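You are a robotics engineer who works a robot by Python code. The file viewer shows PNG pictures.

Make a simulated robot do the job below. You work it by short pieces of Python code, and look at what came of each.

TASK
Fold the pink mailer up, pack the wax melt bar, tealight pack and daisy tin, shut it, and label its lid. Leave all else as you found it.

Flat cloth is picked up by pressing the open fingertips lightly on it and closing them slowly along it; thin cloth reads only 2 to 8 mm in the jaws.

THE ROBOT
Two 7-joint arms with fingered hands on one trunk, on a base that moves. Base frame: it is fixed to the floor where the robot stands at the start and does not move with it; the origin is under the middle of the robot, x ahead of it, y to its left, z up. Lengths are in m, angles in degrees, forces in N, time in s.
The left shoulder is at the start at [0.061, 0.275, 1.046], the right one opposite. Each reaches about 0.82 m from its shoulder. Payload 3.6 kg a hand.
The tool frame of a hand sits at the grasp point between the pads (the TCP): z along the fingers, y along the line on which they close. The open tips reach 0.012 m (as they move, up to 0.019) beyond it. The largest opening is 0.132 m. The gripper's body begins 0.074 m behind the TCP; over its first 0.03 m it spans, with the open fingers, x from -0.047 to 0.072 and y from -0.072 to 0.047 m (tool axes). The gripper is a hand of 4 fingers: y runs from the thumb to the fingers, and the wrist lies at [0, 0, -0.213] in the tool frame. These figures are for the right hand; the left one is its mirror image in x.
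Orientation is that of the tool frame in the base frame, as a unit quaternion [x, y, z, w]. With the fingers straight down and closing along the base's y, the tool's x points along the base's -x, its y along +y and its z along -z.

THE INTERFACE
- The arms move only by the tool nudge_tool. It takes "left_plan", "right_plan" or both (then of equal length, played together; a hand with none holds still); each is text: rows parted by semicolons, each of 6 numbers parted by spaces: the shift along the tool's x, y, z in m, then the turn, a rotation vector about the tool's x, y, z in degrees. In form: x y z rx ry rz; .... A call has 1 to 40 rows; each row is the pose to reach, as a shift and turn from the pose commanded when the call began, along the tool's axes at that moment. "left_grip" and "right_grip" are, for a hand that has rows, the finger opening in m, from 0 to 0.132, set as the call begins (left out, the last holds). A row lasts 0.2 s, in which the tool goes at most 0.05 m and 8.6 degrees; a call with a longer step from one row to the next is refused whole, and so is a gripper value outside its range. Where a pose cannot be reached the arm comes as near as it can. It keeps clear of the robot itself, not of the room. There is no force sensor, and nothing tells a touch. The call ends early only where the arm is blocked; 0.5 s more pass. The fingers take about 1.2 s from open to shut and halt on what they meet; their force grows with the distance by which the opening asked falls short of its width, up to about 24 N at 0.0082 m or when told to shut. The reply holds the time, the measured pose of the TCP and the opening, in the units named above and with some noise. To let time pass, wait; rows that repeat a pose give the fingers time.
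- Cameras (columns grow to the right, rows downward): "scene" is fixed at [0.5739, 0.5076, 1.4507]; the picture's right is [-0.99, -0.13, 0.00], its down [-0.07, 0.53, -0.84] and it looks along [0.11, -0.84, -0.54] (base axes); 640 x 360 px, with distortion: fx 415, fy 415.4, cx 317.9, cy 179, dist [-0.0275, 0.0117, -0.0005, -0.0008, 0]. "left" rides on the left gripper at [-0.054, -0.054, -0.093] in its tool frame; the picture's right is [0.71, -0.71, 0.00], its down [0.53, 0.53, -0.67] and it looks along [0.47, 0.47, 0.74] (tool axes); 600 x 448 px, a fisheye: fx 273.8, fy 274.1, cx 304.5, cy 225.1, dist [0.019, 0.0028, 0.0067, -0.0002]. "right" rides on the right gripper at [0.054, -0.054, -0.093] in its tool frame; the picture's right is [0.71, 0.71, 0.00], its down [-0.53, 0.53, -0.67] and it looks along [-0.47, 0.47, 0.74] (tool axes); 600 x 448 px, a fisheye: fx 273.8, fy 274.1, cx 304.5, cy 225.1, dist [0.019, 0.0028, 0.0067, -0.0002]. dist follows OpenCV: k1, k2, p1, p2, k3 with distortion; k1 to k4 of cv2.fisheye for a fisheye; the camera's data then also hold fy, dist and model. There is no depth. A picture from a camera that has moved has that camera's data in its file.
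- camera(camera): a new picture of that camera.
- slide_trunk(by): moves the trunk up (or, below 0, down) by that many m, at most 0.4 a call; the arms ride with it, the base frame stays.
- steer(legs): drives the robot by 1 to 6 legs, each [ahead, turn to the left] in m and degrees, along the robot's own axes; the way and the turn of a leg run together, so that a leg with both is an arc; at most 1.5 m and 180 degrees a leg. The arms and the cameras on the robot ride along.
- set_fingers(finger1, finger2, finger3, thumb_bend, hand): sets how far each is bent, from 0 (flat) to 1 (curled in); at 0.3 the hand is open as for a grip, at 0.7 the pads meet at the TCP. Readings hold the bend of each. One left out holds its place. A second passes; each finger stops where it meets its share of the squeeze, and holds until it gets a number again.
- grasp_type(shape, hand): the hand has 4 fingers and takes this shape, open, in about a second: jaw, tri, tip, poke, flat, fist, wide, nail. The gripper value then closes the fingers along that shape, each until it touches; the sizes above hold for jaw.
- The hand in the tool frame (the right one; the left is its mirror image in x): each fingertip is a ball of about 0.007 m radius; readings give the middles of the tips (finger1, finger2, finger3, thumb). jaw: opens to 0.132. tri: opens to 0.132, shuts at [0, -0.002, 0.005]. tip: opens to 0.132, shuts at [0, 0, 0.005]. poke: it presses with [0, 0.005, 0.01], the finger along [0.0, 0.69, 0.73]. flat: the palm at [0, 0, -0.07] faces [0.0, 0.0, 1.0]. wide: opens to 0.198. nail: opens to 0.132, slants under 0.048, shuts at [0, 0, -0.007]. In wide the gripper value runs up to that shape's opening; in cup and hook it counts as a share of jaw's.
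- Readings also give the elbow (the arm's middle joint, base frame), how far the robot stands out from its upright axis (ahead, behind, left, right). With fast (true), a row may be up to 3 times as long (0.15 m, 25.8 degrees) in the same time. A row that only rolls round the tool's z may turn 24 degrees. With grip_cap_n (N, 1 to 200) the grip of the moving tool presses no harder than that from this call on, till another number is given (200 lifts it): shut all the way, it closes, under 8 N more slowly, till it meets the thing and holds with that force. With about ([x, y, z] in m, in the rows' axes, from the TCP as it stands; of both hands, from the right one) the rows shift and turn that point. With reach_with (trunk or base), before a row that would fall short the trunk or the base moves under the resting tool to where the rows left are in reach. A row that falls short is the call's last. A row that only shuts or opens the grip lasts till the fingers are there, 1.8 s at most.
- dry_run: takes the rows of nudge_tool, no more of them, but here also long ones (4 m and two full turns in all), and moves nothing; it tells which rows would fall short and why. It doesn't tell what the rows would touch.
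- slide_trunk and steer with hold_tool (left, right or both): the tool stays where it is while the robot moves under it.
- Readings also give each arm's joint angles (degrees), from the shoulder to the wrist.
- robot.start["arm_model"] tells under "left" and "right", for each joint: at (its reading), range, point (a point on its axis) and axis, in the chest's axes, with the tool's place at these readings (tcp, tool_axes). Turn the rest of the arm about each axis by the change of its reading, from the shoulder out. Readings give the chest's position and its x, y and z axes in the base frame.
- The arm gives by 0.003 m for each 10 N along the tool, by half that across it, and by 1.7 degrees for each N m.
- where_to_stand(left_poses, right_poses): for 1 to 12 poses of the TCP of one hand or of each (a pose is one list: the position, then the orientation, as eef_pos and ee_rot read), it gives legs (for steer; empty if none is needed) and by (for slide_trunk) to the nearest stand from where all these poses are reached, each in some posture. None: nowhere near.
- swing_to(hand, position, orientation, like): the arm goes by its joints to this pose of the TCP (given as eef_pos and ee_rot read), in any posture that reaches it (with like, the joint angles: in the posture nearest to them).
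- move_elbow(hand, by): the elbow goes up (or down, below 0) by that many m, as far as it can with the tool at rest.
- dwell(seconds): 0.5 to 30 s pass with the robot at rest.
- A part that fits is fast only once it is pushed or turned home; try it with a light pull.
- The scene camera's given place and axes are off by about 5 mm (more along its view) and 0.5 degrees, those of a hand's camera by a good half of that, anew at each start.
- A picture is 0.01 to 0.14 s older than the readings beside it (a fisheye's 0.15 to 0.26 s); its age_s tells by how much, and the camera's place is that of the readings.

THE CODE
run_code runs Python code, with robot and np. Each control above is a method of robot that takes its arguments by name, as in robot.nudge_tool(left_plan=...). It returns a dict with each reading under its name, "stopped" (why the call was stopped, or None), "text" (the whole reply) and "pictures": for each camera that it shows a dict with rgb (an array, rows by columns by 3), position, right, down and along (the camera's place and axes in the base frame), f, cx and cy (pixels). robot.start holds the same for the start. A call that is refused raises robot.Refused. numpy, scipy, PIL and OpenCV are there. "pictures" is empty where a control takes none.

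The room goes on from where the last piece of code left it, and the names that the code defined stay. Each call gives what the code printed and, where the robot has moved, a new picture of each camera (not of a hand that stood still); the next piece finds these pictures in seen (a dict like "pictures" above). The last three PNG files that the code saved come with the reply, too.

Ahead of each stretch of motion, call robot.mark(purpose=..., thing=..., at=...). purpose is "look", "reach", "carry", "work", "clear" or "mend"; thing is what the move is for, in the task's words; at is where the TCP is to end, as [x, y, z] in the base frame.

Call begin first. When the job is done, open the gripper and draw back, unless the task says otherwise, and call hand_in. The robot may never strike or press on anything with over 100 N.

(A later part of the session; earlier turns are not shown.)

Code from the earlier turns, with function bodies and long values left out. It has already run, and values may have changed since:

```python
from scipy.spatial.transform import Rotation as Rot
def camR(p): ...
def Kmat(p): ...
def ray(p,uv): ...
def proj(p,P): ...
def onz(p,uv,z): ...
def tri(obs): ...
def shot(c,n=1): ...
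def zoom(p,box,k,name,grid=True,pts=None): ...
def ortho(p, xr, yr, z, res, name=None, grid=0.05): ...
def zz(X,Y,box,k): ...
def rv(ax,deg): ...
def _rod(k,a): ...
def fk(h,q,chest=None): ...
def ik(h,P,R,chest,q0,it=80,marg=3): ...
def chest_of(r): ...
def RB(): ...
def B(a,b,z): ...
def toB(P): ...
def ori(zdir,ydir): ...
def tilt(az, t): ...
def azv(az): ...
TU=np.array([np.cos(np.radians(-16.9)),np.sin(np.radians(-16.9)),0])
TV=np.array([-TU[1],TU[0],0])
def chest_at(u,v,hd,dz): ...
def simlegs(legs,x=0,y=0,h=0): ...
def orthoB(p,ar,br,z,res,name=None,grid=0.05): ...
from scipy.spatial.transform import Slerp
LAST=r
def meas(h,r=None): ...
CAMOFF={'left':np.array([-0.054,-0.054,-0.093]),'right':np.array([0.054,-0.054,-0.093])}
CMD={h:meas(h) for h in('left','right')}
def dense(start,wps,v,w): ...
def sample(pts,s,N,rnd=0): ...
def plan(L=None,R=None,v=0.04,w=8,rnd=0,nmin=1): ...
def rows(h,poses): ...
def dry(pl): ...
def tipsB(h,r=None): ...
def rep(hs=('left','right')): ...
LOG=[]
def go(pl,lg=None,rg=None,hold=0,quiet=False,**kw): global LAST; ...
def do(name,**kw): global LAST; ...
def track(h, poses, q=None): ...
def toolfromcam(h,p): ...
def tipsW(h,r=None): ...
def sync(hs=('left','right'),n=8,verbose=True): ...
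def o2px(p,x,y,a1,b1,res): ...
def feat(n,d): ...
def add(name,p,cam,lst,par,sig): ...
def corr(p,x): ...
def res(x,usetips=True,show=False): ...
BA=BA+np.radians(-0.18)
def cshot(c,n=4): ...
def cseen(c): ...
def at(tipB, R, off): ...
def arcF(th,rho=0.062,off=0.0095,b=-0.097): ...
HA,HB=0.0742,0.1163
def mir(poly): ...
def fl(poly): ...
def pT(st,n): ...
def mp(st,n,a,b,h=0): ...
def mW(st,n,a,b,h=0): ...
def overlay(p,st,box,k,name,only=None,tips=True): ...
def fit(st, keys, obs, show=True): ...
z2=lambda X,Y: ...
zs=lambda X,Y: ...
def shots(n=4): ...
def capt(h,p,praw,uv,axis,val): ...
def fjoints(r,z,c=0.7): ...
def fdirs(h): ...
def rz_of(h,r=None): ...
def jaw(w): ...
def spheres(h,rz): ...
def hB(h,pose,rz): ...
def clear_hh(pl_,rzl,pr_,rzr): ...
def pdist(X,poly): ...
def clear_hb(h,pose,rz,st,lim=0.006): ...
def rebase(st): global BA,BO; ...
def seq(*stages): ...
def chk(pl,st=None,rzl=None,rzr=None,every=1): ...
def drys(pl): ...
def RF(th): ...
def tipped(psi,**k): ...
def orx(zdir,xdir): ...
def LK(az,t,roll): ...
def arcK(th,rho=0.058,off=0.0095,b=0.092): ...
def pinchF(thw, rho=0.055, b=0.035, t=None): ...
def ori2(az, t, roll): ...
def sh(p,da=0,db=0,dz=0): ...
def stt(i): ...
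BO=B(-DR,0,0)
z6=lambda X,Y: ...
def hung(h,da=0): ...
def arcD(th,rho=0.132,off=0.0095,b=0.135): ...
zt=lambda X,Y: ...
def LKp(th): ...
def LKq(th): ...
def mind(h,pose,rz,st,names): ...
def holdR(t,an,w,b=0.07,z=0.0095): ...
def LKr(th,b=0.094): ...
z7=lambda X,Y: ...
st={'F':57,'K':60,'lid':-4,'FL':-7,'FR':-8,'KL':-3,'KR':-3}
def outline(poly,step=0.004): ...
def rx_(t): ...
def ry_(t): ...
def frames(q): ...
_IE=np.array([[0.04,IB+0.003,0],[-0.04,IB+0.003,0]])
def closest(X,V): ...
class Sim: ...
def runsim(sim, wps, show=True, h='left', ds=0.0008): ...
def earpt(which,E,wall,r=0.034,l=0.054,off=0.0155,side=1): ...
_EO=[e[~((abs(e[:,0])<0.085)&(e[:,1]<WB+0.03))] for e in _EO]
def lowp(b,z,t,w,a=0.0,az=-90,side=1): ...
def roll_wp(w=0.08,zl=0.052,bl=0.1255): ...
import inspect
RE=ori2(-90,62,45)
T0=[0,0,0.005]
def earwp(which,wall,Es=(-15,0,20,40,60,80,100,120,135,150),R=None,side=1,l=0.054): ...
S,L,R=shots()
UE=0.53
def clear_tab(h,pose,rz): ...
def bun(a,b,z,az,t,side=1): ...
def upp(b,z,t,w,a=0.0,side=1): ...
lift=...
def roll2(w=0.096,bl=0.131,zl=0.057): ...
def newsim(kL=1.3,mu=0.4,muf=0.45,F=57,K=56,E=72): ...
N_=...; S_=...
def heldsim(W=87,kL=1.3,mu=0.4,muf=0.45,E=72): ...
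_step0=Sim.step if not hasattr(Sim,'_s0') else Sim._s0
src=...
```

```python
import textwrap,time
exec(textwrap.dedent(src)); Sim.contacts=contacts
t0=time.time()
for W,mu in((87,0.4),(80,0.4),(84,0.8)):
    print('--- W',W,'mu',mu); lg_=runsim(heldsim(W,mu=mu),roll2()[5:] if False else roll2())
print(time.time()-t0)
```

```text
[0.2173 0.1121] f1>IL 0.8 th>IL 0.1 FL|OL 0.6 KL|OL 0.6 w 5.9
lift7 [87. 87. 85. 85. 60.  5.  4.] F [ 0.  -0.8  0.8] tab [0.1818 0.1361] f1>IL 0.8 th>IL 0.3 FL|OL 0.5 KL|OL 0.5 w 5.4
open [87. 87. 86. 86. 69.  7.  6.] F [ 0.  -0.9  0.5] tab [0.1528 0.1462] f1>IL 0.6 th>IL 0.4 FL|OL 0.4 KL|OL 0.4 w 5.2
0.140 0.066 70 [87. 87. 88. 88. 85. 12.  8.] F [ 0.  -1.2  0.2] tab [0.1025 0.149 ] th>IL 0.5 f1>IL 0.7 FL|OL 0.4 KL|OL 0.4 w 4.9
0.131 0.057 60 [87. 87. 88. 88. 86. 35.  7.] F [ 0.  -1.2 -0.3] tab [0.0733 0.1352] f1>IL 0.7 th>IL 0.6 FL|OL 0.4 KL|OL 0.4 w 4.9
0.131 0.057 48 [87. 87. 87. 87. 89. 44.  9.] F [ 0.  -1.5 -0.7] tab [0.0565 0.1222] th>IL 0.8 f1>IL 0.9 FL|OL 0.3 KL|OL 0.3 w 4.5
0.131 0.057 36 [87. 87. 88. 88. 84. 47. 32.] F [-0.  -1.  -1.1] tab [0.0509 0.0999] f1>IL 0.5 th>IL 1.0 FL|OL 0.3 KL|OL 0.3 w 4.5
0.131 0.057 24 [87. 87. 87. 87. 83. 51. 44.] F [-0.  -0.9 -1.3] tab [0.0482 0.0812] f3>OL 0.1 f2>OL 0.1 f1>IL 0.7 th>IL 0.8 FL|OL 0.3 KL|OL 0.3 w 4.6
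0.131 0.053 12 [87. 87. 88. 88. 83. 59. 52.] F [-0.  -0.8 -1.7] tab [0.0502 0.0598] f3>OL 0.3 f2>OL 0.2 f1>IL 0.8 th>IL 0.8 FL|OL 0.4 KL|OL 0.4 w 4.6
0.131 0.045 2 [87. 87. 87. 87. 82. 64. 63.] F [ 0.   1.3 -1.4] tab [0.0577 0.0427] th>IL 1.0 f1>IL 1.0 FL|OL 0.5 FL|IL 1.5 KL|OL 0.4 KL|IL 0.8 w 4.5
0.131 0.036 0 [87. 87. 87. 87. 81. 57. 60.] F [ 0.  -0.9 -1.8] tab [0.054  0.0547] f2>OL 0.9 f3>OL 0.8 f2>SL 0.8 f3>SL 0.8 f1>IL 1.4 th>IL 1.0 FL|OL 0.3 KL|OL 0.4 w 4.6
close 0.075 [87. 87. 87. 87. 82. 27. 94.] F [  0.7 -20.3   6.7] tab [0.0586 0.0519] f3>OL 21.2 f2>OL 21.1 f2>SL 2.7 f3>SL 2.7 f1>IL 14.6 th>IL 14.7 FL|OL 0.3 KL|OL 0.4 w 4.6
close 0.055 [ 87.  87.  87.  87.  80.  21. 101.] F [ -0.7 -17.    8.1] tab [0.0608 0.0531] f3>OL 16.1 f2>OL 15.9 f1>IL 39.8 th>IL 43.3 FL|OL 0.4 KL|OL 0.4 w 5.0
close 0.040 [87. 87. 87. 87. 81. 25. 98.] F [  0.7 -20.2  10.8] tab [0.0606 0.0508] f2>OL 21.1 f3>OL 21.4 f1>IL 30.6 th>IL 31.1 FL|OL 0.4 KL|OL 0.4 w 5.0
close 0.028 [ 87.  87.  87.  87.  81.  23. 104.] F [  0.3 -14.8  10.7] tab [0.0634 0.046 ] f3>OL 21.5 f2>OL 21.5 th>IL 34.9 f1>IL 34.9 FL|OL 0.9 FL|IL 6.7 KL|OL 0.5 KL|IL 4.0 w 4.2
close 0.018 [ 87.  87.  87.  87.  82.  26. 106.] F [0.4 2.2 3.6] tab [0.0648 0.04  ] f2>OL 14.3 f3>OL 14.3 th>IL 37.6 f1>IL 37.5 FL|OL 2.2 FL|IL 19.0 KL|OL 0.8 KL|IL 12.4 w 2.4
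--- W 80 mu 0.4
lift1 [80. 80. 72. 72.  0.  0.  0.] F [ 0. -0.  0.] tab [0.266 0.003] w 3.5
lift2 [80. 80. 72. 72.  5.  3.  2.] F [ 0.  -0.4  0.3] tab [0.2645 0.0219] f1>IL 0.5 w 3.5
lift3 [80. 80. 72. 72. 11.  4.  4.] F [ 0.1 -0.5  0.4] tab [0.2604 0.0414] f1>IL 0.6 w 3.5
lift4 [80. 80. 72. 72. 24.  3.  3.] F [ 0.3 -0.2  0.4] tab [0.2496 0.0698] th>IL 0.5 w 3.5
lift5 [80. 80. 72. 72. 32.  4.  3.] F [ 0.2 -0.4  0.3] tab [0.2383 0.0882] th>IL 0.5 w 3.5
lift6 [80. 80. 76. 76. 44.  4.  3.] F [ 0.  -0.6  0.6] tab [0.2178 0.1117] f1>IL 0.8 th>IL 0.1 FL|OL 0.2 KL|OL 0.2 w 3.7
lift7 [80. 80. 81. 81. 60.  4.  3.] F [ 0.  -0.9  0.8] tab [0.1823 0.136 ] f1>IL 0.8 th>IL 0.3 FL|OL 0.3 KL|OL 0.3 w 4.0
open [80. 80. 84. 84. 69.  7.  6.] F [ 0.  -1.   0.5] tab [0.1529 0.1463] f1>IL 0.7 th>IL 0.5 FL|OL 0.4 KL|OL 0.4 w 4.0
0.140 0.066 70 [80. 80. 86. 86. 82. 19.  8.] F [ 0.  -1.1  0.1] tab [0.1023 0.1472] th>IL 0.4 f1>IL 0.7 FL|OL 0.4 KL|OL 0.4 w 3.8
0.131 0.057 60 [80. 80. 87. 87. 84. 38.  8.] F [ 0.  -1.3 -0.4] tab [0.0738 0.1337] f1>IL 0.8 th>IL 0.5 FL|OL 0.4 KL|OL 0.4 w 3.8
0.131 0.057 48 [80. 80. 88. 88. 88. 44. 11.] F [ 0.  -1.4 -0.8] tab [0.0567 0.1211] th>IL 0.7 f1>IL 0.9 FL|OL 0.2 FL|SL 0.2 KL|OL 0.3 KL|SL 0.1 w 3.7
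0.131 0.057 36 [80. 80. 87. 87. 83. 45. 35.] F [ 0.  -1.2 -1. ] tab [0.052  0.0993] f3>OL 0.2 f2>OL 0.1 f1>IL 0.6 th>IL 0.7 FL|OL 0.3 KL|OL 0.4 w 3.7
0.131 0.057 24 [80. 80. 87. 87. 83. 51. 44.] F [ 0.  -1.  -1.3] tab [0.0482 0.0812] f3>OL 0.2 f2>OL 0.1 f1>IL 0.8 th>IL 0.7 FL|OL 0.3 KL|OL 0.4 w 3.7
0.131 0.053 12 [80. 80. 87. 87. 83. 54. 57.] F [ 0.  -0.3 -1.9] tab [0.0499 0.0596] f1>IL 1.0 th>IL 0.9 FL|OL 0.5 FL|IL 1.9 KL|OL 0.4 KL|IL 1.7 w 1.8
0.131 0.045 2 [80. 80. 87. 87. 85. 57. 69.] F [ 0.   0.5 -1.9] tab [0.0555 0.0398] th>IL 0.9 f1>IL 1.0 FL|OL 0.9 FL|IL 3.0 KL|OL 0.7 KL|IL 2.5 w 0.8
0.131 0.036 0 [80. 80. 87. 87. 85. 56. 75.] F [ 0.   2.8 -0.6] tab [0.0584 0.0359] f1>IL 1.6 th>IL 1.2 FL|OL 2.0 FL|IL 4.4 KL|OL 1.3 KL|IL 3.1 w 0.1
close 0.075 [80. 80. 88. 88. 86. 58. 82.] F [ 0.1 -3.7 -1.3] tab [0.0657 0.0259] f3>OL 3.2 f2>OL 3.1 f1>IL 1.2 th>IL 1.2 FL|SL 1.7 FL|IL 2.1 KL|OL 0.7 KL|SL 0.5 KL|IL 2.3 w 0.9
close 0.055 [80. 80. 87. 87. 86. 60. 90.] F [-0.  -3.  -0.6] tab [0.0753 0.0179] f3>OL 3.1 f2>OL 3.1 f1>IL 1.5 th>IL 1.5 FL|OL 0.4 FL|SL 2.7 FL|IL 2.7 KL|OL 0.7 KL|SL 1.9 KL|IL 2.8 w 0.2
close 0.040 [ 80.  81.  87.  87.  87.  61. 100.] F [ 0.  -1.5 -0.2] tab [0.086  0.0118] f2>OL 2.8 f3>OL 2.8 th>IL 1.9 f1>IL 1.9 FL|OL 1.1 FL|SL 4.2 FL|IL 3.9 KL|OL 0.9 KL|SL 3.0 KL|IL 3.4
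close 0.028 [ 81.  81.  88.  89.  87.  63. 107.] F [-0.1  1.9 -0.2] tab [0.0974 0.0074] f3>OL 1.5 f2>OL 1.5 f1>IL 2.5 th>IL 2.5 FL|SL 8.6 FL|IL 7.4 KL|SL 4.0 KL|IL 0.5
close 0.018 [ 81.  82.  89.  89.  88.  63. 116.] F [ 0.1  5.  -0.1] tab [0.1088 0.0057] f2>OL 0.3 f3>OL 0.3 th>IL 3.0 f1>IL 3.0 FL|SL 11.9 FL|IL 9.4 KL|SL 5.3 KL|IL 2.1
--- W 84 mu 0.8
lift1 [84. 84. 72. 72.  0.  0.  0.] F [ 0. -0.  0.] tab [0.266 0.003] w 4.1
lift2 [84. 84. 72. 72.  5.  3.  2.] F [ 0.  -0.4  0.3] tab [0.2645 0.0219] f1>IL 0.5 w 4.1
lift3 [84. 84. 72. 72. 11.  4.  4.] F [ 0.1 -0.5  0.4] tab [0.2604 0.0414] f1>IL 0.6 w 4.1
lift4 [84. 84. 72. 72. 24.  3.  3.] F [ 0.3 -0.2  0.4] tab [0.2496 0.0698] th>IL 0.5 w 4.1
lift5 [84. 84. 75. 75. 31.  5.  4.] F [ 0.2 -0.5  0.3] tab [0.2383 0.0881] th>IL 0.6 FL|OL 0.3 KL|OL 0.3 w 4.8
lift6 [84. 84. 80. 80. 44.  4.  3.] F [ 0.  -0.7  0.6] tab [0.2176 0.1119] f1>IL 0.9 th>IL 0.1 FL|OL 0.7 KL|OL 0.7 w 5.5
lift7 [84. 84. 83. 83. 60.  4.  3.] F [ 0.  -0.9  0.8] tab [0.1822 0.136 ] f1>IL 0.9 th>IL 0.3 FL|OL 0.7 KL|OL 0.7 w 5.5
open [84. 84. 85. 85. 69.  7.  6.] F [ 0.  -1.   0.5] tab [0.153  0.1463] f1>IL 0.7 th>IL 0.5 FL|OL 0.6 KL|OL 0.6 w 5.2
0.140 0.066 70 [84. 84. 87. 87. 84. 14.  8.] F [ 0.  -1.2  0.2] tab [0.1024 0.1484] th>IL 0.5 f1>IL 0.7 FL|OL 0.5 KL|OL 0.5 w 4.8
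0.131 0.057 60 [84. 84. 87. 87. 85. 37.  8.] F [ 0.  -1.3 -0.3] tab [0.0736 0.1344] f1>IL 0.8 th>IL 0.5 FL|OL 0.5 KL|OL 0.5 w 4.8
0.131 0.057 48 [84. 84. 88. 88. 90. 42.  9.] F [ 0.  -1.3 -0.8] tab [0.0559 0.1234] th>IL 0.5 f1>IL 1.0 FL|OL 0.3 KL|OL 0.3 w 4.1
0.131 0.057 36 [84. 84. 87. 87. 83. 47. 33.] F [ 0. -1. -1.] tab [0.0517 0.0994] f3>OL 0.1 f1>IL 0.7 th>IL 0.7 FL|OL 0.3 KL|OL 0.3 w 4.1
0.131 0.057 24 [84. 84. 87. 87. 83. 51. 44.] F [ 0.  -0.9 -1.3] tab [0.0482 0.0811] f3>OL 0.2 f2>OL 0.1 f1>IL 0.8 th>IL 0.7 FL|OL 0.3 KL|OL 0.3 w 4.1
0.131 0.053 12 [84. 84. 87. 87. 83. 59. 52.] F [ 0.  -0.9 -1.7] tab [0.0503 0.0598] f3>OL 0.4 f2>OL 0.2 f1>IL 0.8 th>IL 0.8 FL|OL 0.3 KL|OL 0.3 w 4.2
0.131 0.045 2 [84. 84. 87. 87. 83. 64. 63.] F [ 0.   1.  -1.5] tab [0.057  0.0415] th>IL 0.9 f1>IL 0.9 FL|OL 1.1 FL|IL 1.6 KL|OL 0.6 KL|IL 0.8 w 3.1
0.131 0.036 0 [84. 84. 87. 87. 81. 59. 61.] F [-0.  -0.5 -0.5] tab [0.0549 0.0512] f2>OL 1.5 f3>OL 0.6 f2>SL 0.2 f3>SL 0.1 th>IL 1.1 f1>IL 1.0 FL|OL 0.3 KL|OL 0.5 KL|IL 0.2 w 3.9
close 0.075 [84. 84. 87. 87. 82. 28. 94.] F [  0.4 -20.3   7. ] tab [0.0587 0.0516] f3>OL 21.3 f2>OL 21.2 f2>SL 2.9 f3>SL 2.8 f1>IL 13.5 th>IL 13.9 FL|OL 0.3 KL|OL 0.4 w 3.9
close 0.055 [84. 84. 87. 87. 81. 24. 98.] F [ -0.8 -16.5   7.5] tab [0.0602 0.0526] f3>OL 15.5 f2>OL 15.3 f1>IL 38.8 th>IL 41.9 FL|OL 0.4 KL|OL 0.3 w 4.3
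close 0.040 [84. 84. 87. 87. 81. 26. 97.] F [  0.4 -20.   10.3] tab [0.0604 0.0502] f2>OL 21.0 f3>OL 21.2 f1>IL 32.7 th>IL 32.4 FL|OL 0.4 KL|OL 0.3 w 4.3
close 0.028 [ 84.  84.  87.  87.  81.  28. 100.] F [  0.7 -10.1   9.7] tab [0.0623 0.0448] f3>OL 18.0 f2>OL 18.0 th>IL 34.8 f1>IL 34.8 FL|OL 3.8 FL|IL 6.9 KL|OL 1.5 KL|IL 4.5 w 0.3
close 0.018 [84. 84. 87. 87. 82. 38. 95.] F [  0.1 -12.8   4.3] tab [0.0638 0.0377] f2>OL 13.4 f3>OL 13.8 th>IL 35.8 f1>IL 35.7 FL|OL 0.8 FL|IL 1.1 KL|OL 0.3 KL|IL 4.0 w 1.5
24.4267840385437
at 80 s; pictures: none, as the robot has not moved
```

```python
_BD=np.array([[0,0.0995,-0.013],[0.05,0.097,-0.0106],[0.08,0.0945,-0.0085],[0.2,0.084,0.0],[0.3,0.073,0.0055],[0.36,0.063,0.007],[0.43,0.052,0.006],[0.65,0.0158,0.0045],[0.7,0.007,0.005]])
def bd(*bs): return [(float(np.interp(b,_BD[:,0],_BD[:,1])),float(np.interp(b,_BD[:,0],_BD[:,2]))) for b in bs]
def runsim2(sim,wps,show=True,h='left',ds=0.0008,clr=True):
    prev=None; log=[]
    for pose,rz,lab in wps:
        rz=np.array(jaw(rz) if np.ndim(rz)==0 else rz)
        if prev is not None:
            pts,s_=dense(prev[0],[pose],ds,0.8); N=max(int(s_[-1])+1,int(abs(rz-prev[1]).max()/ds)+1,3); Fm=0
            for i,p in enumerate(sample(pts,s_,N)):
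                z=prev[1]+(rz-prev[1])*(i+1)/N; A,rad,na=hB(h,p,np.round(z/0.0002)*0.0002)
                if h=='right': A=A*[1,-1,1]
                sim.step(A,rad); Fm=max(Fm,np.linalg.norm(sim.F))
            for _ in range(4): sim.step(A,rad)
            tb=frames(sim.q)[6]; tb=tb[0]@_IE[0]+tb[1]; s=sim.st()
            if show: print(lab,np.degrees(sim.q).round().astype(int).tolist(),'F',sim.F.round(1),'max %.1f'%Fm,'tab',tb[1:].round(4),sim.desc(na),[x for x in clear_hb(h,pose,rz,s,0.008) if x.split('-')[0] in('lid','DL','DR','T','base')] if clr else '')
            log.append((pose,rz,s))
        prev=(pose,rz)
    return log
def hp(a,b,z,psi=0,t=55): return at((a,b,z),ori2(-90+psi,t,psi),[0,0,-0.013])
rzo=bd(0.6,0,0.62,0)
W=[(hp(-0.012,0.15,0.04,7),rzo,''),(hp(-0.012,0.117,0.036,7),rzo,'in'),(hp(0.008,0.117,0.036,7),rzo,'back'),(hp(0.008,0.105,0.036,0),rzo,'yaw'),(hp(0.0,0.102,0.036,0),rzo,'mid'),(hp(0.0,0.098,0.042,0),rzo,'up'),
   (hp(0.0,0.098,0.042,0),bd(0.6,0.05,0.56,0.05),'c1'),(hp(0.0,0.098,0.042,0),bd(0.6,0.1,0.56,0.1),'c2'),(hp(0.0,0.098,0.042,0),bd(0.6,0.15,0.56,0.15),'c3')]
lg_=runsim2(newsim(),W)
```

```text
in [61, 56, 72, 72, -10, 12, 8] F [  0.3 -14.3 -23.2] max 27.6 tab [0.2639 0.0027] th>F 0.3 th>FL 0.3 f3>OL 27.4 t 1.0 ['base-f3d -1']
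back [83, 56, 72, 72, -10, 12, 8] F [ 14.5  -4.2 -25.5] max 29.6 tab [0.2639 0.0027] th>F 1.8 th>FL 1.8 f3>OL 27.3 t 1.0 ['base-f3d -1']
yaw [84, 66, 72, 72, -7, 9, 6] F [  5.3 -26.7 -37.3] max 46.9 tab [0.2648 0.0027] th>F 3.2 f2>K 1.6 th>FL 3.2 f2>KL 1.6 f3>OL 42.4 t 0.7 ['base-f3d -3']
mid [78, 78, 72, 72, -6, 7, 4] F [-16.6 -13.9 -37.3] max 44.5 tab [0.2652 0.0027] th>F 2.5 f2>K 2.4 th>FL 2.5 f2>KL 2.4 f3>OL 42.9 t 0.5 ['base-f3m -3']
up [83, 83, 72, 72, 0, 1, 0] F [ 0.3 -7.9  3.3] max 36.6 tab [0.266 0.004] th>F 2.7 f2>K 2.3 th>FL 2.6 f2>KL 2.3 ['base-f3m 2']
c1 [86, 86, 72, 72, -7, 9, 5] F [  0.3   8.  -49.4] max 50.1 tab [0.265  0.0027] th>F 3.7 f2>K 3.3 th>FL 3.7 f2>KL 3.4 f3>OL 52.0 t 0.6 ['base-f3d -4']
c2 [91, 91, 71, 71, -7, 9, 5] F [  0.4   2.3 -48. ] max 50.6 tab [0.265  0.0027] th>F 5.3 f2>K 4.7 th>FL 5.2 f3>FL 2.4 f2>KL 4.6 f3>KL 2.5 f3>OL 52.0 t 0.6 ['base-f3d -4']
c3 [93, 93, 71, 71, -7, 9, 5] F [  0.  -35.1 -67. ] max 76.0 tab [0.265  0.0027] th>F 23.2 f2>K 23.1 th>FL 21.3 f3>FL 3.1 f2>KL 21.2 f3>KL 3.1 f3>OL 51.9 b 31.8 t 0.6 ['base-f3d -4']
at 80 s; pictures: none, as the robot has not moved
```

```python
rzo=bd(0.55,0,0.7,0)
def holdW(da=0,db=0,dz=0):
    H=lambda a,b,z,psi=0: hp(a+da,b+db,z+dz,psi)
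    return [(H(-0.009,0.15,0.04,7),rzo,''),(H(-0.009,0.119,0.034,7),rzo,'in'),(H(0.009,0.119,0.034,7),rzo,'back'),(H(0.009,0.108,0.034,1),rzo,'yaw'),(H(0.0,0.102,0.033,0),rzo,'mid'),(H(0.0,0.099,0.0295,0),rzo,'down'),
   (H(0.0,0.099,0.0295,0),bd(0.55,0.05,0.7,0.05),'c1'),(H(0.0,0.099,0.0295,0),bd(0.55,0.09,0.7,0.09),'c2')]
for e in[(0,0,0),(0.003,0.002,0.001),(-0.003,-0.002,0.001)]:
    print(e); lg_=runsim2(newsim(),holdW(*e))
```

```text
(0, 0, 0)
in [61, 56, 72, 72, 0, 0, 0] F [ 0.4 -1.1  0.1] max 1.3 tab [0.266  0.0027] th>F 0.6 th>FL 0.6 ['base-f3d 8']
back [83, 56, 72, 72, 0, 0, 0] F [ 3.5 -1.2 -1.1] max 4.0 tab [0.266  0.0027] th>F 2.0 th>FL 2.0 ['base-f3d 8']
yaw [83, 59, 72, 72, 0, 0, 0] F [ 3.1 -5.7  0.2] max 7.1 tab [0.266  0.0027] th>F 3.2 f2>K 0.3 th>FL 3.2 f2>KL 0.3 ['base-f3m 6']
mid [77, 77, 72, 72, 0, 0, 0] F [ 0.  -9.   0.8] max 12.3 tab [0.266  0.0027] th>F 2.7 f2>K 2.6 th>FL 2.7 f2>KL 2.6 ['base-f3m 5']
down [80, 80, 72, 72, 0, 0, 0] F [ 0.3 -9.5 -0.9] max 13.7 tab [0.266  0.0027] th>F 2.9 f2>K 2.6 th>FL 2.9 f2>KL 2.6 ['base-f3m 1']
c1 [83, 83, 72, 72, 0, 0, 0] F [  0.5 -19.5  -2.8] max 21.1 tab [0.266  0.0027] th>F 5.9 f2>K 5.5 th>FL 6.0 f3>FL 1.7 f2>KL 5.6 f3>KL 1.7 ['base-f3m 1']
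c2 [88, 89, 72, 69, 0, 0, 0] F [  1.2 -23.8  -2.2] max 27.3 tab [0.266  0.0027] th>F 8.1 f2>K 5.6 th>FL 8.2 f3>FL 4.7 f2>KL 5.5 f3>KL 2.3 ['base-f3m 1']
(0.003, 0.002, 0.001)
in [63, 56, 72, 72, 0, 0, 0] F [ 0.6 -0.9  0.3] max 1.5 tab [0.266  0.0027] th>F 0.6 th>FL 0.5 []
back [86, 56, 72, 72, 0, 0, 0] F [ 3.9 -1.7 -1.3] max 4.5 tab [0.266  0.0027] th>F 2.2 th>FL 2.2 []
yaw [86, 56, 72, 72, 0, 0, 0] F [ 3.9 -5.2 -0.3] max 6.5 tab [0.266  0.0027] th>F 3.3 th>FL 3.3 ['base-f3m 7']
mid [78, 71, 72, 72, 0, 0, 0] F [  0.9 -10.8   0.9] max 13.1 tab [0.266  0.0027] th>F 3.4 f2>K 2.4 th>FL 3.4 f2>KL 2.4 ['base-f3m 6']
down [81, 73, 72, 72, 0, 0, 0] F [  1.2 -11.4  -2.7] max 11.9 tab [0.266  0.0027] th>F 3.8 f2>K 2.9 th>FL 3.8 f2>KL 2.9 ['base-f3m 2']
c1 [85, 78, 72, 72, 0, 0, 0] F [  1.3 -12.8  -1.3] max 15.7 tab [0.266  0.0027] th>F 4.4 f2>K 2.8 th>FL 4.4 f2>KL 2.8 ['base-f3m 2']
c2 [91, 80, 72, 72, 0, 0, 0] F [ -4.2 -24.5  -2.4] max 26.9 tab [0.266  0.0027] th>F 4.8 f2>K 10.6 th>FL 4.8 f2>KL 10.7 f3>KL 6.1 ['base-f3m 2']
(-0.003, -0.002, 0.001)
in [60, 56, 72, 72, 0, 0, 0] F [ 0.3 -0.4  0.1] max 0.6 tab [0.266  0.0027] th>F 0.3 th>FL 0.2 []
back [80, 56, 72, 72, 0, 0, 0] F [ 3.  -1.4 -0.8] max 3.4 tab [0.266  0.0027] th>F 1.7 th>FL 1.7 []
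yaw [82, 65, 72, 72, 0, 0, 0] F [ 2.3 -9.4  0.5] max 10.4 tab [0.266  0.0027] th>F 3.7 f2>K 1.5 th>FL 3.7 f2>KL 1.6 ['base-f3m 7']
mid [75, 83, 72, 72, 0, 0, 0] F [ -0.8 -14.6   0.7] max 16.4 tab [0.266  0.0027] th>F 3.6 f2>K 4.2 th>FL 3.6 f2>KL 4.2 ['base-f3m 6']
down [78, 86, 74, 72, 0, 0, 0] F [ -0.2 -15.2  -3.1] max 15.8 tab [0.266  0.0027] th>F 5.1 f2>K 3.9 th>FL 5.1 f3>FL 1.5 f2>KL 3.9 ['base-f3m 2']
c1 [79, 90, 74, 72, 0, 0, 0] F [  6.9 -26.2  -0.9] max 27.7 tab [0.266  0.0027] th>F 12.4 f2>K 4.2 th>FL 13.2 f3>FL 7.7 f2>KL 4.2 ['base-f3m 2']
c2 [81, 92, 74, 72, -2, 3, 2] F [  1.5 -57.1  -9.9] max 57.0 tab [0.2659 0.0027] th>F 25.3 f2>K 14.9 th>FL 27.2 f3>FL 16.3 f2>KL 14.7 KL|OL 4.2 b 4.5 t 0.3 ['base-f3m 2']
at 80 s; pictures: none, as the robot has not moved
```

```python
rzo=bd(0.6,0,0.62,0)
def holdW(da=0,db=0,dz=0,t=52):
    H=lambda a,b,z,psi=0: hp(a+da,b+db,z+dz,psi,t)
    return [(H(-0.013,0.15,0.045,7),rzo,''),(H(-0.013,0.118,0.042,7),rzo,'in'),(H(0.011,0.118,0.042,7),rzo,'back'),(H(0.011,0.109,0.042,1),rzo,'yaw'),(H(0.0,0.108,0.0385,0),rzo,'mid'),
   (H(0.0,0.108,0.0385,0),bd(0.6,0.08,0.62,0.08),'c1'),(H(0.0,0.108,0.0385,0),bd(0.6,0.13,0.62,0.13),'c2'),(H(0.0,0.108,0.0385,0),bd(0.6,0.16,0.62,0.16),'c3')]
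for e in[(0,0,0),(0.003,0.002,0.0)]:
    print(e); lg_=runsim2(newsim(),holdW(*e))
BO1,BA1=BO.copy(),BA
BO2=np.array([0,0,0.801])+0.577*TU-0.49*TV; BA2=np.radians(-16.9)
def chest_at(x,y,hd,dz=0):
    x0,y0,h0=LAST['robot x, y, heading']; P,Rc=chest_of(LAST); Rz=rv([0,0,1],hd-h0)
    return (np.array([x,y,dz])+Rz@(P-[x0,y0,0]),Rz@Rc)
def reach(h,poses,ch,q0,lab=None):
    q=np.array(q0,float)
    for i,(P,Rm) in enumerate(poses):
        q,e,er,pts=ik(h,P,Rm,ch,q,it=120,marg=4)
        print('  ',lab[i] if lab else i,q.round().astype(int).tolist(),'err %.3f %.0f'%(e,er),'elbow u %.2f v %.2f z %.2f'%(pts[3]@TU,pts[3]@TV,pts[3][2]))
BO,BA=BO2,BA2
def rb(a,b,z,az,t,roll=45): return at((a,b,z),ori2(az,t,roll+az-90),T0)
def pinchL(thw=57,rho=0.053,b=0.05,side=30):
    w=np.radians(thw); d=np.array([np.cos(w),0,-np.sin(w)]); n=np.array([np.sin(w),0,np.cos(w)]); s=np.radians(side)
    z=d*np.cos(s)+np.array([0,-1,0])*np.sin(s); e=np.cross(n,z)
    return z,n,e,(-HA-rho*np.cos(w),b,0.002+rho*np.sin(w))
z_,n_,e_,p_=pinchL()
LP={'pinch':at(p_,ori(z_,n_+e_),T0),'pinchb':at(p_,ori(z_,n_-e_),T0),'hold':hp(0,0.108,0.0385,0,52),'lift':bun(-0.064,0.25,-0.018,-40,68),'l2':bun(0,0.175,0.088,-90,75),'roll':lowp(0.127,0.04,0,0.05)}
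for roll in(45,-45):
  RP={'FR0':rb(-0.095,-0.165,0.04,90,62,roll),'FR1':rb(-0.035,-0.075,0.04,90,62,roll),'KR0':rb(0.095,-0.165,0.04,90,62,roll),'KR1':rb(0.035,-0.075,0.04,90,62,roll),'lift':rb(-0.064,-0.25,-0.018,40,68,roll),'l2':rb(0,-0.175,0.088,90,75,roll),'r1':rb(0,-0.11,0.08,90,40,roll),'r2':rb(0,-0.11,0.035,90,0,roll)}
  for stand in[(0.058,-0.495,-25.1),(0.0,-0.473,-17)]:
    ch=chest_at(*stand); print(stand,roll)
    if roll==45: reach('left',list(LP.values()),ch,LAST['left_joint angles'],list(LP))
    reach('right',list(RP.values()),ch,LAST['right_joint angles'],list(RP))
BO,BA=BO1,BA1
```

```text
(0, 0, 0)
in [63, 56, 72, 72, 0, 0, 0] F [ 0.4 -0.8  0.2] max 1.5 tab [0.266  0.0027] th>F 0.5 th>FL 0.4 ['base-f3d 5']
back [87, 56, 72, 72, 0, 0, 0] F [ 3.3 -1.4 -1.3] max 3.9 tab [0.266  0.0027] th>F 2.0 th>FL 1.9 ['base-f3d 5']
yaw [87, 61, 72, 72, 0, 0, 0] F [ 2.8 -1.5 -0. ] max 4.3 tab [0.266  0.0027] th>F 1.7 f2>K 0.5 th>FL 1.7 f2>KL 0.5 ['base-f3d 4']
mid [73, 73, 72, 72, -2, 2, 2] F [-2.5 -4.2 -6.7] max 8.5 tab [0.2659 0.0027] th>F 1.2 f2>K 1.6 th>FL 1.2 f2>KL 1.6 f3>OL 6.3 t 0.2 ['base-f3d 1']
c1 [81, 81, 72, 72, -2, 2, 2] F [ -2.3 -10.2  -7.2] max 14.9 tab [0.2659 0.0027] th>F 3.0 f2>K 2.7 th>FL 3.1 f2>KL 2.8 f3>OL 6.3 t 0.2 ['base-f3d 1']
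c2 [87, 87, 72, 72, -2, 2, 2] F [-2.2 -9.9 -7.1] max 15.0 tab [0.2659 0.0027] th>F 3.1 f2>K 2.8 th>FL 3.3 f3>FL 0.6 f2>KL 3.0 f3>KL 0.6 f3>OL 6.3 t 0.2 ['base-f3d 1']
c3 [92, 92, 71, 71, -2, 2, 2] F [ -2.1 -16.6  -8.8] max 20.6 tab [0.2659 0.0027] th>F 5.3 f2>K 4.9 th>FL 5.3 f3>FL 2.3 f2>KL 5.0 f3>KL 2.3 f3>OL 6.3 t 0.2 ['base-f3d 1']
(0.003, 0.002, 0.0)
in [64, 56, 72, 72, 0, 0, 0] F [ 0.6 -0.9  0.2] max 1.5 tab [0.266  0.0027] th>F 0.6 th>FL 0.6 ['base-f3d 5']
back [90, 56, 72, 72, 0, 0, 0] F [ 3.7 -0.6 -1.2] max 3.9 tab [0.266  0.0027] th>F 2.0 th>FL 1.9 ['base-f3d 5']
yaw [89, 57, 72, 72, 0, 0, 0] F [ 3.6 -0.8 -0.5] max 3.9 tab [0.266  0.0027] th>F 1.8 f2>K 0.2 th>FL 1.8 f2>KL 0.2 ['base-f3d 5']
mid [75, 68, 72, 72, -2, 2, 2] F [-1.3 -2.5 -5.6] max 6.4 tab [0.2659 0.0027] th>F 1.2 f2>K 0.8 th>FL 1.2 f2>KL 0.8 f3>OL 5.5 t 0.3 ['base-f3d 1']
c1 [82, 75, 72, 72, -2, 2, 2] F [-1.1 -7.4 -6.1] max 10.7 tab [0.2659 0.0027] th>F 2.7 f2>K 1.8 th>FL 2.7 f2>KL 1.8 f3>OL 5.5 t 0.3 ['base-f3d 1']
c2 [89, 81, 72, 72, -2, 2, 2] F [ -1.  -10.4  -7.2] max 14.0 tab [0.2659 0.0027] th>F 3.6 f2>K 2.7 th>FL 3.6 f2>KL 2.7 f3>OL 5.5 t 0.3 ['base-f3d 1']
c3 [92, 85, 72, 72, -3, 3, 3] F [  8.6 -35.6 -11.5] max 35.8 tab [0.2658 0.0027] th>F 15.1 f2>K 11.5 th>FL 14.8 f3>KL 7.7 f2>KL 11.4 f3>OL 3.7 FL|OL 2.8 b 7.4 t 0.4 ['base-f3d 1']
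(0.058, -0.495, -25.1) 45
   pinch [117, 10, -132, 140, -160, 80, 56] err 0.071 15 elbow u 0.55 v -0.33 z 1.24
   pinchb [121, 6, -134, 140, -160, 79, -28] err 0.070 15 elbow u 0.54 v -0.35 z 1.25
   hold [87, 63, -120, 122, -112, -5, -88] err 0.000 0 elbow u 0.55 v -0.02 z 1.17
   lift [-41, 33, -7, 133, -115, 23, -92] err 0.000 0 elbow u 0.09 v -0.01 z 0.92
   l2 [2, 48, -10, 117, -66, 60, -113] err 0.000 0 elbow u 0.33 v 0.04 z 0.91
   roll [87, 45, -91, 118, -96, 72, -36] err 0.000 0 elbow u 0.59 v -0.11 z 1.15
   FR0 [62, 75, -96, 120, -20, 29, 114] err 0.000 0 elbow u 0.33 v -1.03 z 1.11
   FR1 [76, 57, -104, 111, -5, 21, 111] err 0.000 0 elbow u 0.43 v -0.96 z 1.11
   KR0 [72, 51, -94, 74, -12, 53, 117] err 0.000 0 elbow u 0.44 v -0.94 z 1.09
   KR1 [77, 50, -102, 95, -6, 31, 115] err 0.000 0 elbow u 0.45 v -0.93 z 1.11
   lift [-4, 69, -40, 123, 6, 0, 83] err 0.000 0 elbow u 0.15 v -1.02 z 0.99
   l2 [61, 67, -86, 98, -5, 50, 109] err 0.000 0 elbow u 0.36 v -1.01 z 1.09
   r1 [110, 51, -129, 112, -5, 20, 129] err 0.000 0 elbow u 0.45 v -0.90 z 1.26
   r2 [134, 9, -143, 106, -8, 20, 161] err 0.044 5 elbow u 0.46 v -0.65 z 1.32
(0.0, -0.473, -17) 45
   pinch [54, 37, -76, 137, -159, 76, -36] err 0.000 0 elbow u 0.43 v -0.05 z 0.98
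   pinchb [68, 38, -88, 137, -159, 71, -112] err 0.000 0 elbow u 0.46 v -0.06 z 1.04
   hold [48, 45, -56, 99, -82, 48, -138] err 0.000 0 elbow u 0.40 v 0.00 z 0.98
   lift [-18, 29, -11, 124, -122, 35, -82] err 0.000 0 elbow u 0.08 v -0.03 z 0.86
   l2 [25, 41, -22, 96, -65, 66, -116] err 0.000 0 elbow u 0.31 v 0.01 z 0.91
   roll [90, 33, -91, 94, -88, 72, -56] err 0.000 0 elbow u 0.49 v -0.12 z 1.15
   FR0 [57, 80, -91, 115, -15, 33, 112] err 0.000 0 elbow u 0.32 v -1.01 z 1.12
   FR1 [72, 63, -100, 106, -6, 25, 113] err 0.000 0 elbow u 0.41 v -0.95 z 1.11
   KR0 [68, 55, -90, 65, -11, 58, 117] err 0.000 0 elbow u 0.43 v -0.92 z 1.08
   KR1 [73, 56, -98, 89, -6, 36, 117] err 0.000 0 elbow u 0.43 v -0.92 z 1.10
   lift [-10, 68, -31, 120, 12, 0, 80] err 0.000 0 elbow u 0.15 v -1.02 z 0.99
   l2 [57, 71, -81, 92, -3, 53, 109] err 0.000 0 elbow u 0.35 v -0.99 z 1.09
   r1 [105, 60, -126, 107, -14, 25, 136] err 0.000 0 elbow u 0.43 v -0.90 z 1.24
   r2 [128, 20, -143, 102, -22, 25, 168] err 0.061 9 elbow u 0.45 v -0.67 z 1.31
(0.058, -0.495, -25.1) -45
   FR0 [94, 64, -139, 119, -145, -33, -25] err 0.000 0 elbow u 0.41 v -0.97 z 1.19
   FR1 [95, 48, -130, 111, -132, -28, -24] err 0.000 0 elbow u 0.47 v -0.91 z 1.18
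   KR0 [92, 42, -134, 73, -148, -57, 0] err 0.000 0 elbow u 0.48 v -0.89 z 1.16
   KR1 [96, 41, -131, 94, -137, -38, -11] err 0.000 0 elbow u 0.49 v -0.87 z 1.18
   lift [17, 78, -68, 124, -86, -17, -89] err 0.000 0 elbow u 0.21 v -1.04 z 1.04
   l2 [90, 60, -129, 97, -149, -55, -11] err 0.000 0 elbow u 0.42 v -0.96 z 1.17
   r1 [120, 42, -143, 112, -144, -24, 3] err 0.004 0 elbow u 0.46 v -0.84 z 1.29
   r2 [138, 3, -143, 107, -160, -21, 49] err 0.092 10 elbow u 0.44 v -0.62 z 1.32
(0.0, -0.473, -17) -45
   FR0 [92, 71, -137, 114, -149, -36, -19] err 0.000 0 elbow u 0.39 v -0.96 z 1.19
   FR1 [93, 55, -130, 106, -137, -32, -18] err 0.000 0 elbow u 0.45 v -0.90 z 1.18
   KR0 [88, 48, -133, 64, -149, -62, 3] err 0.000 0 elbow u 0.46 v -0.87 z 1.14
   KR1 [93, 48, -132, 88, -141, -42, -6] err 0.000 0 elbow u 0.47 v -0.86 z 1.17
   lift [21, 82, -73, 121, -86, -24, -82] err 0.000 0 elbow u 0.23 v -1.04 z 1.07
   l2 [87, 66, -127, 91, -150, -59, -7] err 0.000 0 elbow u 0.41 v -0.95 z 1.17
   r1 [116, 51, -143, 106, -156, -26, 14] err 0.006 1 elbow u 0.44 v -0.85 z 1.28
   r2 [135, 11, -143, 105, -160, -25, 49] err 0.156 17 elbow u 0.42 v -0.62 z 1.32
at 80 s; pictures: none, as the robot has not moved
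```

```python
def pinchLp(thw=58,rho=0.053,b=0.04,side=38,back=0):
    z_,n_,e_,p_=pinchL(thw,rho,b,side)
    c=[ori(z_,s1*n_+s2*e_) for s1 in(1,-1) for s2 in(1,-1)]
    Rm=min(c,key=lambda M:Rot.from_matrix(M.T@RE).magnitude())
    return at(np.array(p_)-back*z_,Rm,T0)
pP=pinchLp(); pre=pinchLp(back=0.04)
print(toB(pP[0]).round(3),toB(pre[0]).round(3),np.degrees(Rot.from_matrix(pP[1].T@RE).magnitude()),toB(pP[0]+pP[1]@CAMOFF['left']).round(3))
for w in(0.045,0.008): print(w,clear_hb('left',pP,jaw(w),st,0.012),clear_hh(pP,jaw(w),CMD['right'],rz_of('right')))
print(clear_hb('left',pre,jaw(0.045),st,0.012))
outF=[at(earpt('F',125,57),RE,T0),at(earpt('F',100,57,r=0.04,l=0.054,off=0.017),RE,T0),at(earpt('F',85,57,r=0.052,l=0.05,off=0.02),RE,T0)]
for p in outF: print(toB(p[0]).round(3))
pl=plan(L=outF,v=0.016); chk(pl,st,jaw(0.002)); drys(pl)
```

```text
[-0.104  0.043  0.05 ] [-0.121  0.068  0.077] 39.81087446890617 [-0.168  0.04   0.152]
0.045 ['F-f3d 11', 'F-thd 10'] (0.0474, 'f1d', 'f2p')
0.008 ['F-f1d 1', 'F-f2d 1', 'F-f3d -3', 'F-thd -3'] (0.056, 'f1d', 'f2p')
['F-f3d 10']
[-0.048  0.099  0.062]
[-0.049  0.125  0.068]
[-0.062  0.141  0.074]
rows 5 hand-hand (0.0741, 'f1d', 'f2p') row 0
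left end q [  20.   37.  -41.  132. -136.   50.  -45.] max err 0.0 0.0 elbow v min -0.071 end -0.034
0 [('left', ['FL-f2p -8', 'FL-f3m -9'])]
1 [('left', ['FL-f2m -6', 'FL-f3m -8'])]
2 [('left', ['FL-f2m -8', 'FL-f3d -7', 'FL-thm 1'])]
3 [('left', ['FL-f1d -0', 'FL-f2d -8', 'FL-f3d -8', 'FL-thd -6'])]
4 [('left', ['FL-f1d -6', 'FL-f2d 1', 'FL-f3d 4', 'FL-thd -3'])]
every row is in reach
at 80 s; pictures: scene
```

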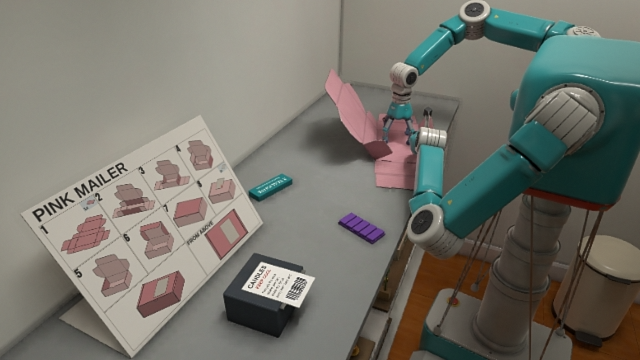

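```python
outF=[at(earpt('F',125,57),RE,T0),at(earpt('F',100,57,r=0.038,l=0.054,off=0.017),RE,T0),at(earpt('F',76,57,r=0.046,l=0.054,off=0.02),RE,T0)]
pl=plan(L=outF,v=0.02)
robot.mark(purpose="clear",thing="pink mailer: left front ear",at=[float(x) for x in pl['left'][-1][0]+[0,0,0.06]])
r=go(pl,quiet=True)
r=do('slide_trunk',by=0.06); print(r['stopped'],r['chest position'])
for h in('left','right'): print(h,toB(meas(h)[0]).round(4),toB(CMD[h][0]).round(4))
S,L,R=shots()
overlay(L,st,(0,0,600,448),2,'l.png'); overlay(S,st,(300,50,460,200),6,'s.png')
```

```text
None [0.0632, -0.4978, 1.1828]
left [-0.0584  0.1486  0.1269] [-0.0594  0.1497  0.0688]
right [ 0.0056 -0.0481  0.0666] [ 0.0053 -0.0479  0.008 ]
at 83 s; pictures: scene, right, left, l.png, s.png
```

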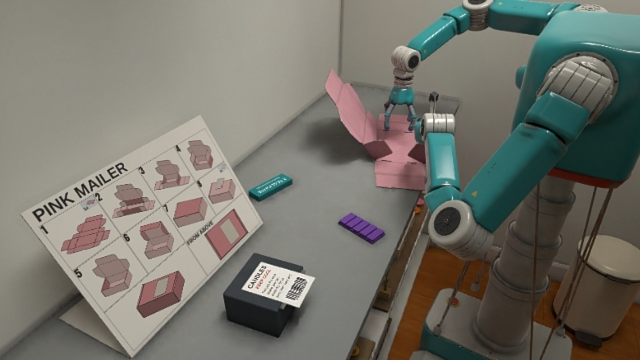

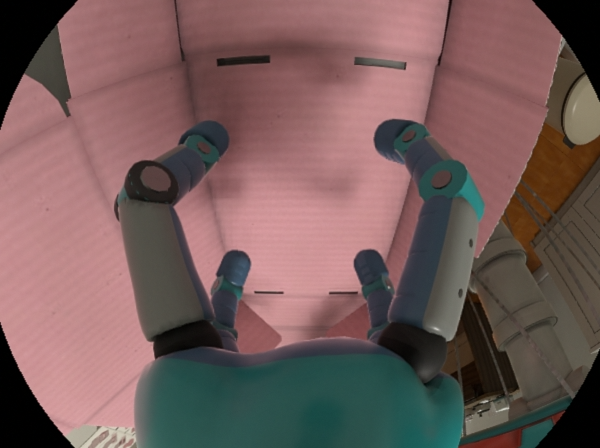

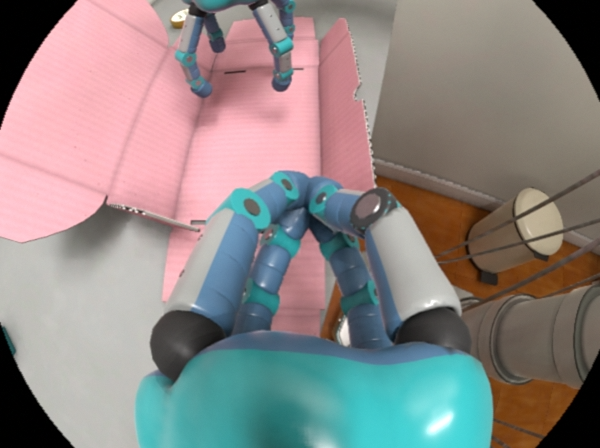

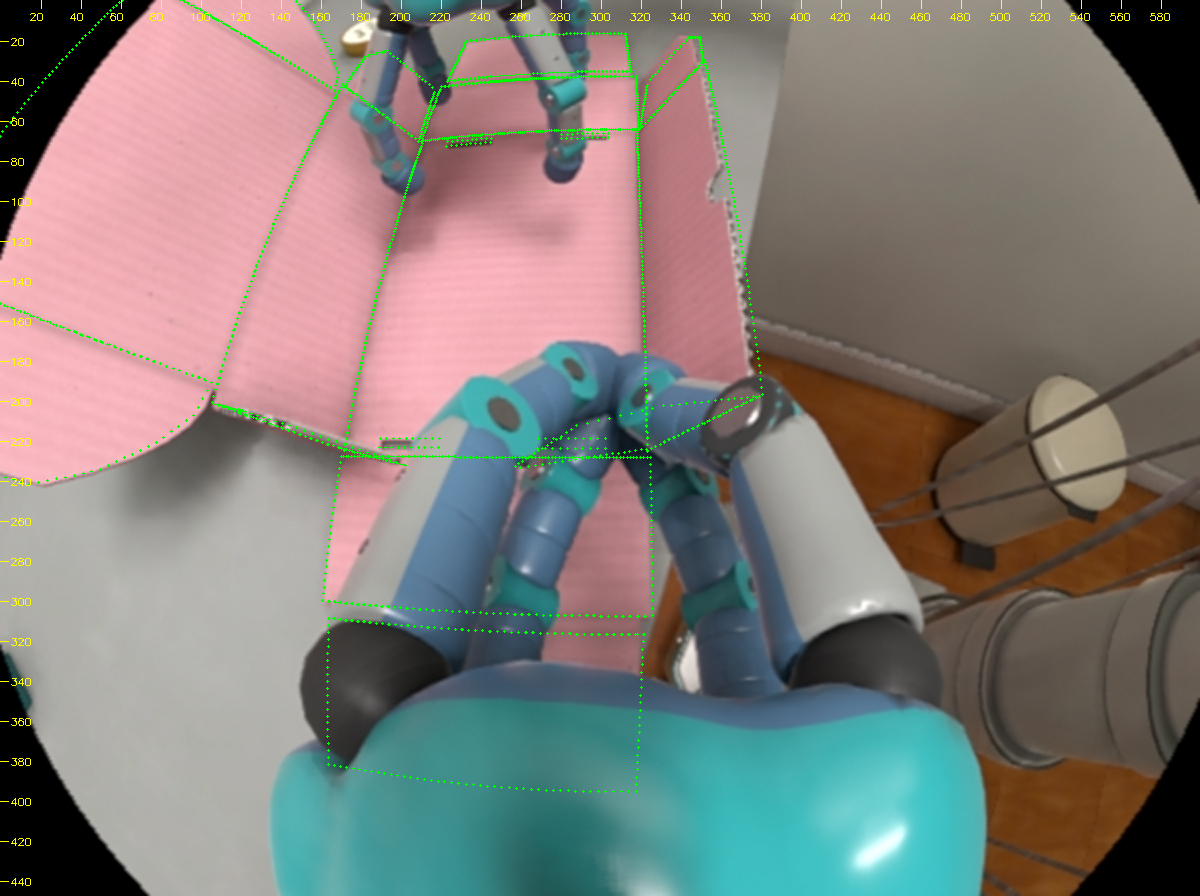

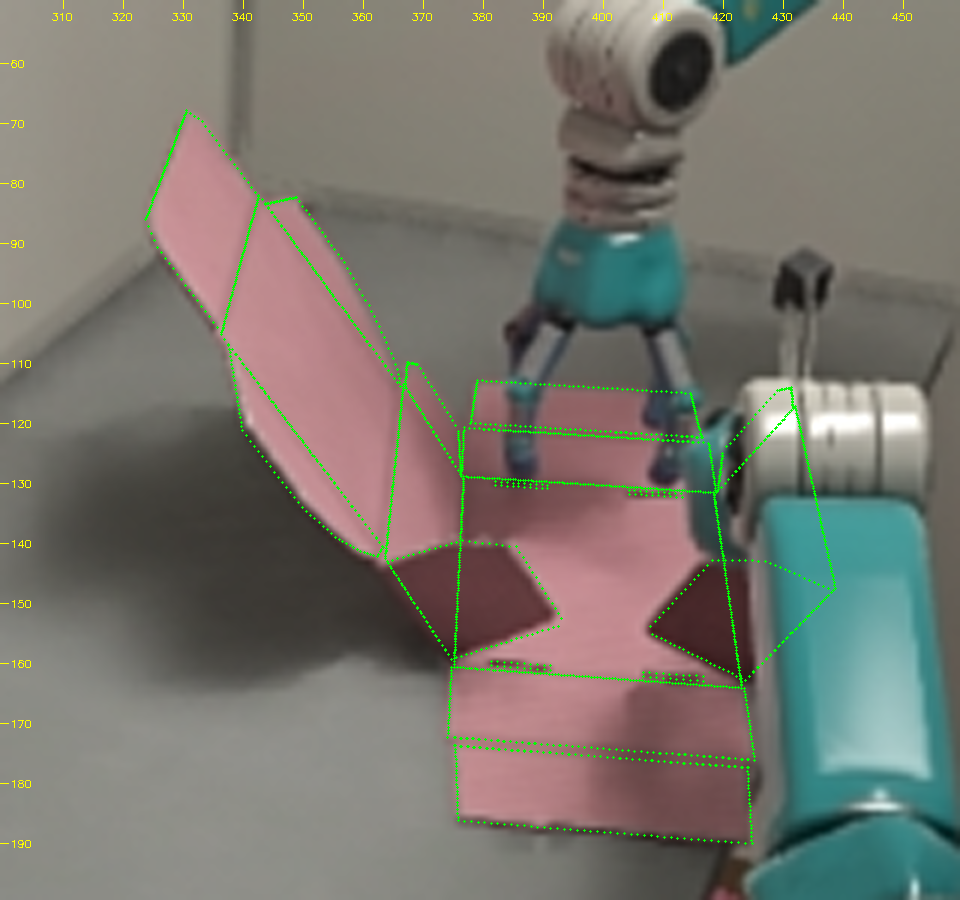

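```python
for h in CMD: CMD[h]=sh(CMD[h],dz=0.059)
sync()
st['F']=59
pP=pinchLp(59); pre=pinchLp(59,back=0.04)
Rm=Slerp([0,1],Rot.from_matrix([CMD['left'][1],pP[1]]))([0.6]).as_matrix()
plA=plan(L=[at((-0.105,0.095,0.105),Rm[0],T0),pre,pP],v=0.025,w=7,rnd=1)
chk(plA,st,jaw(0.045))
BO2=np.array([0,0,0.801])+0.60*TU-0.485*TV; BA2=np.radians(-22)
def moved(p,f,BOa=None,BAa=None,BOb=None,BAb=None):
    BOa=BO if BOa is None else BOa; BAa=BA if BAa is None else BAa; BOb=BO2 if BOb is None else BOb; BAb=BA2 if BAb is None else BAb
    Rz=rv([0,0,1],np.degrees(BAb-BAa)*f); return (BOa+(BOb-BOa)*f+Rz@(p[0]-BOa),Rz@p[1])
keep=dict(CMD); CMD['left']=pP
RV2=ori2(0,0,45)
Rw=[moved(at((0,-0.048+0.048*f,0.067-0.03*f),ori2(0,0,135-90*f),[0,0,0]),f) for f in np.linspace(0.125,1,8)]
plB=plan(L=[moved(pP,f) for f in np.linspace(0.125,1,8)],R=Rw,v=0.012,w=7.5)
CMD.update(keep)
plAll={'left':plA['left']+plB['left'],'right':[CMD['right']]*len(plA['left'])+plB['right']}
chk(plAll,None,jaw(0.008)); r=dry(plAll)
```

```text
left sync mm [-0.3  0.   1.1] deg [-0.12 -0.05  0.03] rms 0.00022 tip corr 0.0008
right sync mm [ 0.1 -0.2  1.1] deg [-0.02  0.09  0.08] rms 0.00026 tip corr 0.0012
rows 8 hand-hand (0.0463, 'f1d', 'f2m') row 7
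left end q [  84.   11. -108.  113. -163.   74.   23.] max err 0.0327 8.9 elbow v min -0.275 end -0.275
4 [('left', ['F-f3d 6'])]
rows 23 hand-hand (0.0314, 'f1d', 'f1m') row 19
left end q [  11.   39.  -54.  138. -163.   62.  -70.] max err 0.0642 18.5 elbow v min -0.293 end -0.020
right end q [  38.  -14.  -30.   81. -163.  114.  171.] max err 0.0213 13.0 elbow v min -0.842 end -0.657
left hand would fall short: row 4, 5, 6, 7, 8, 9, 10, 11, 12, 13, 14, 15, 16, 17, 18, 19, 20, 21 (row 4: joint 5 at its end (1 is at the shoulder); short by 0.021 m and 7.0 degrees; another posture of the arm reaches the last pose; with reach_with the robot looks for a place from which the rows are in reach)
right hand would fall short: row 22, 23 (row 22: the arm would meet the robot's body; short by 0.007 m and 5.0 degrees; another posture of the arm reaches the last pose; with reach_with the robot looks for a place from which the rows are in reach)
left fingertips at the last pose, as now bent (base frame): [[0.355, -0.569, 0.851], [0.359, -0.563, 0.848], [0.353, -0.56, 0.844], [0.35, -0.564, 0.848]]
right fingertips at the last pose, as now bent (base frame): [[0.413, -0.59, 0.833], [0.481, -0.618, 0.832], [0.453, -0.686, 0.832], [0.385, -0.659, 0.833]]
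at 83 s; pictures: scene
```

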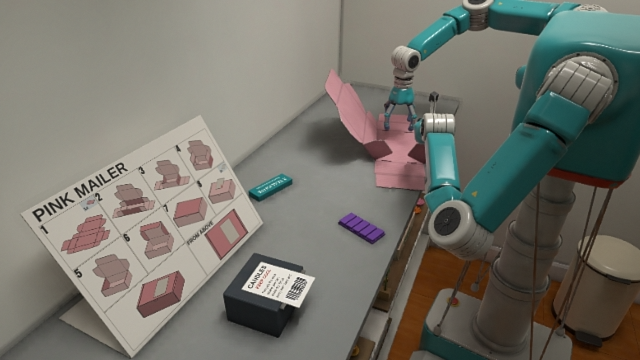

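```python
def pinchLq(al,side,b=0.04,rho=0.053,back=0):
    z_,n_,e_,_=pinchL(al,rho,b,side); p_=pinchL(59,rho,b,side)[3]
    c=[ori(z_,s1*n_+s2*e_) for s1 in(1,-1) for s2 in(1,-1)]
    Rm=min(c,key=lambda M:Rot.from_matrix(M.T@RE).magnitude())
    return at(np.array(p_)-back*z_,Rm,T0)
def mk(al,side,b):
    pP=pinchLq(al,side,b); pre=pinchLq(al,side,b,back=0.04)
    Rm=Slerp([0,1],Rot.from_matrix([CMD['left'][1],pP[1]]))([0.6]).as_matrix()
    plA=plan(L=[at((-0.098,b+0.055,0.108),Rm[0],T0),pre,pP],v=0.022,w=7,rnd=1); nA=len(plA['left']); nB=15
    Rw=[]
    for i in range(1,nA+nB+1):
        g=i/(nA+nB); f=max(0,(i-nA)/nB)
        Rw.append(moved(at((0,-0.048+0.018*g,0.067-0.03*f),ori2(0,0,135+180*g),[0,0,0]),f))
    plA['right']=Rw[:nA]
    plB={'left':[moved(pP,(i+1)/nB) for i in range(nB)],'right':Rw[nA:]}
    return pP,plA,plB
for al,side,b in[(70,38,0.04),(78,38,0.04),(70,48,0.03),(76,48,0.03),(85,38,0.04)]:
    pP,plA,plB=mk(al,side,b); plAll={h:plA[h]+plB[h] for h in plA}
    r=robot.dry_run(**{h+'_plan':rows(h,p) for h,p in plAll.items()})
    print(al,side,b,len(plA['left']),[l[:230] for l in r['text'].split('\n') if 'fingertips' not in l],clear_hb('left',pP,jaw(0.045),st,0.008),clear_hb('left',pP,jaw(0.004),st,0.004))
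```

```text
70 38 0.04 7 ['every row is in reach'] [] ['F-f1d -1', 'F-f2d -2', 'F-f3d -3', 'F-thd -4']
78 38 0.04 7 ['every row is in reach'] ['F-thd 6'] ['F-f1d -0', 'F-f2d -3', 'F-f3d -2', 'F-thd -5']
70 48 0.03 8 ['left hand would fall short: row 5, 6, 7, 8, 9, 10, 11, 12, 13 (row 5: joint 5 at its end (1 is at the shoulder); short by 0.017 m and 3.0 degrees; another posture of the arm reaches the last pose; with reach_with the robot looks f'] ['FL-palm 7'] ['F-f1d -0', 'F-f2d -2', 'F-f3d -2', 'F-thd -4']
76 48 0.03 8 ['left hand would fall short: row 6, 7, 8, 9 (row 6: joint 5 at its end (1 is at the shoulder); short by 0.011 m and 2.0 degrees; another posture of the arm reaches the last pose; with reach_with the robot looks for a place from whi'] ['F-f2d 8', 'F-thd 6', 'FL-palm 6'] ['F-f1d -0', 'F-f2d -3', 'F-f3d -2', 'F-thd -5']
85 38 0.04 7 ['every row is in reach'] ['F-f2d 6', 'F-thd 4'] ['F-f1d -0', 'F-f2d -3', 'F-f3d -2', 'F-thd -5']
at 83 s; pictures: scene
```

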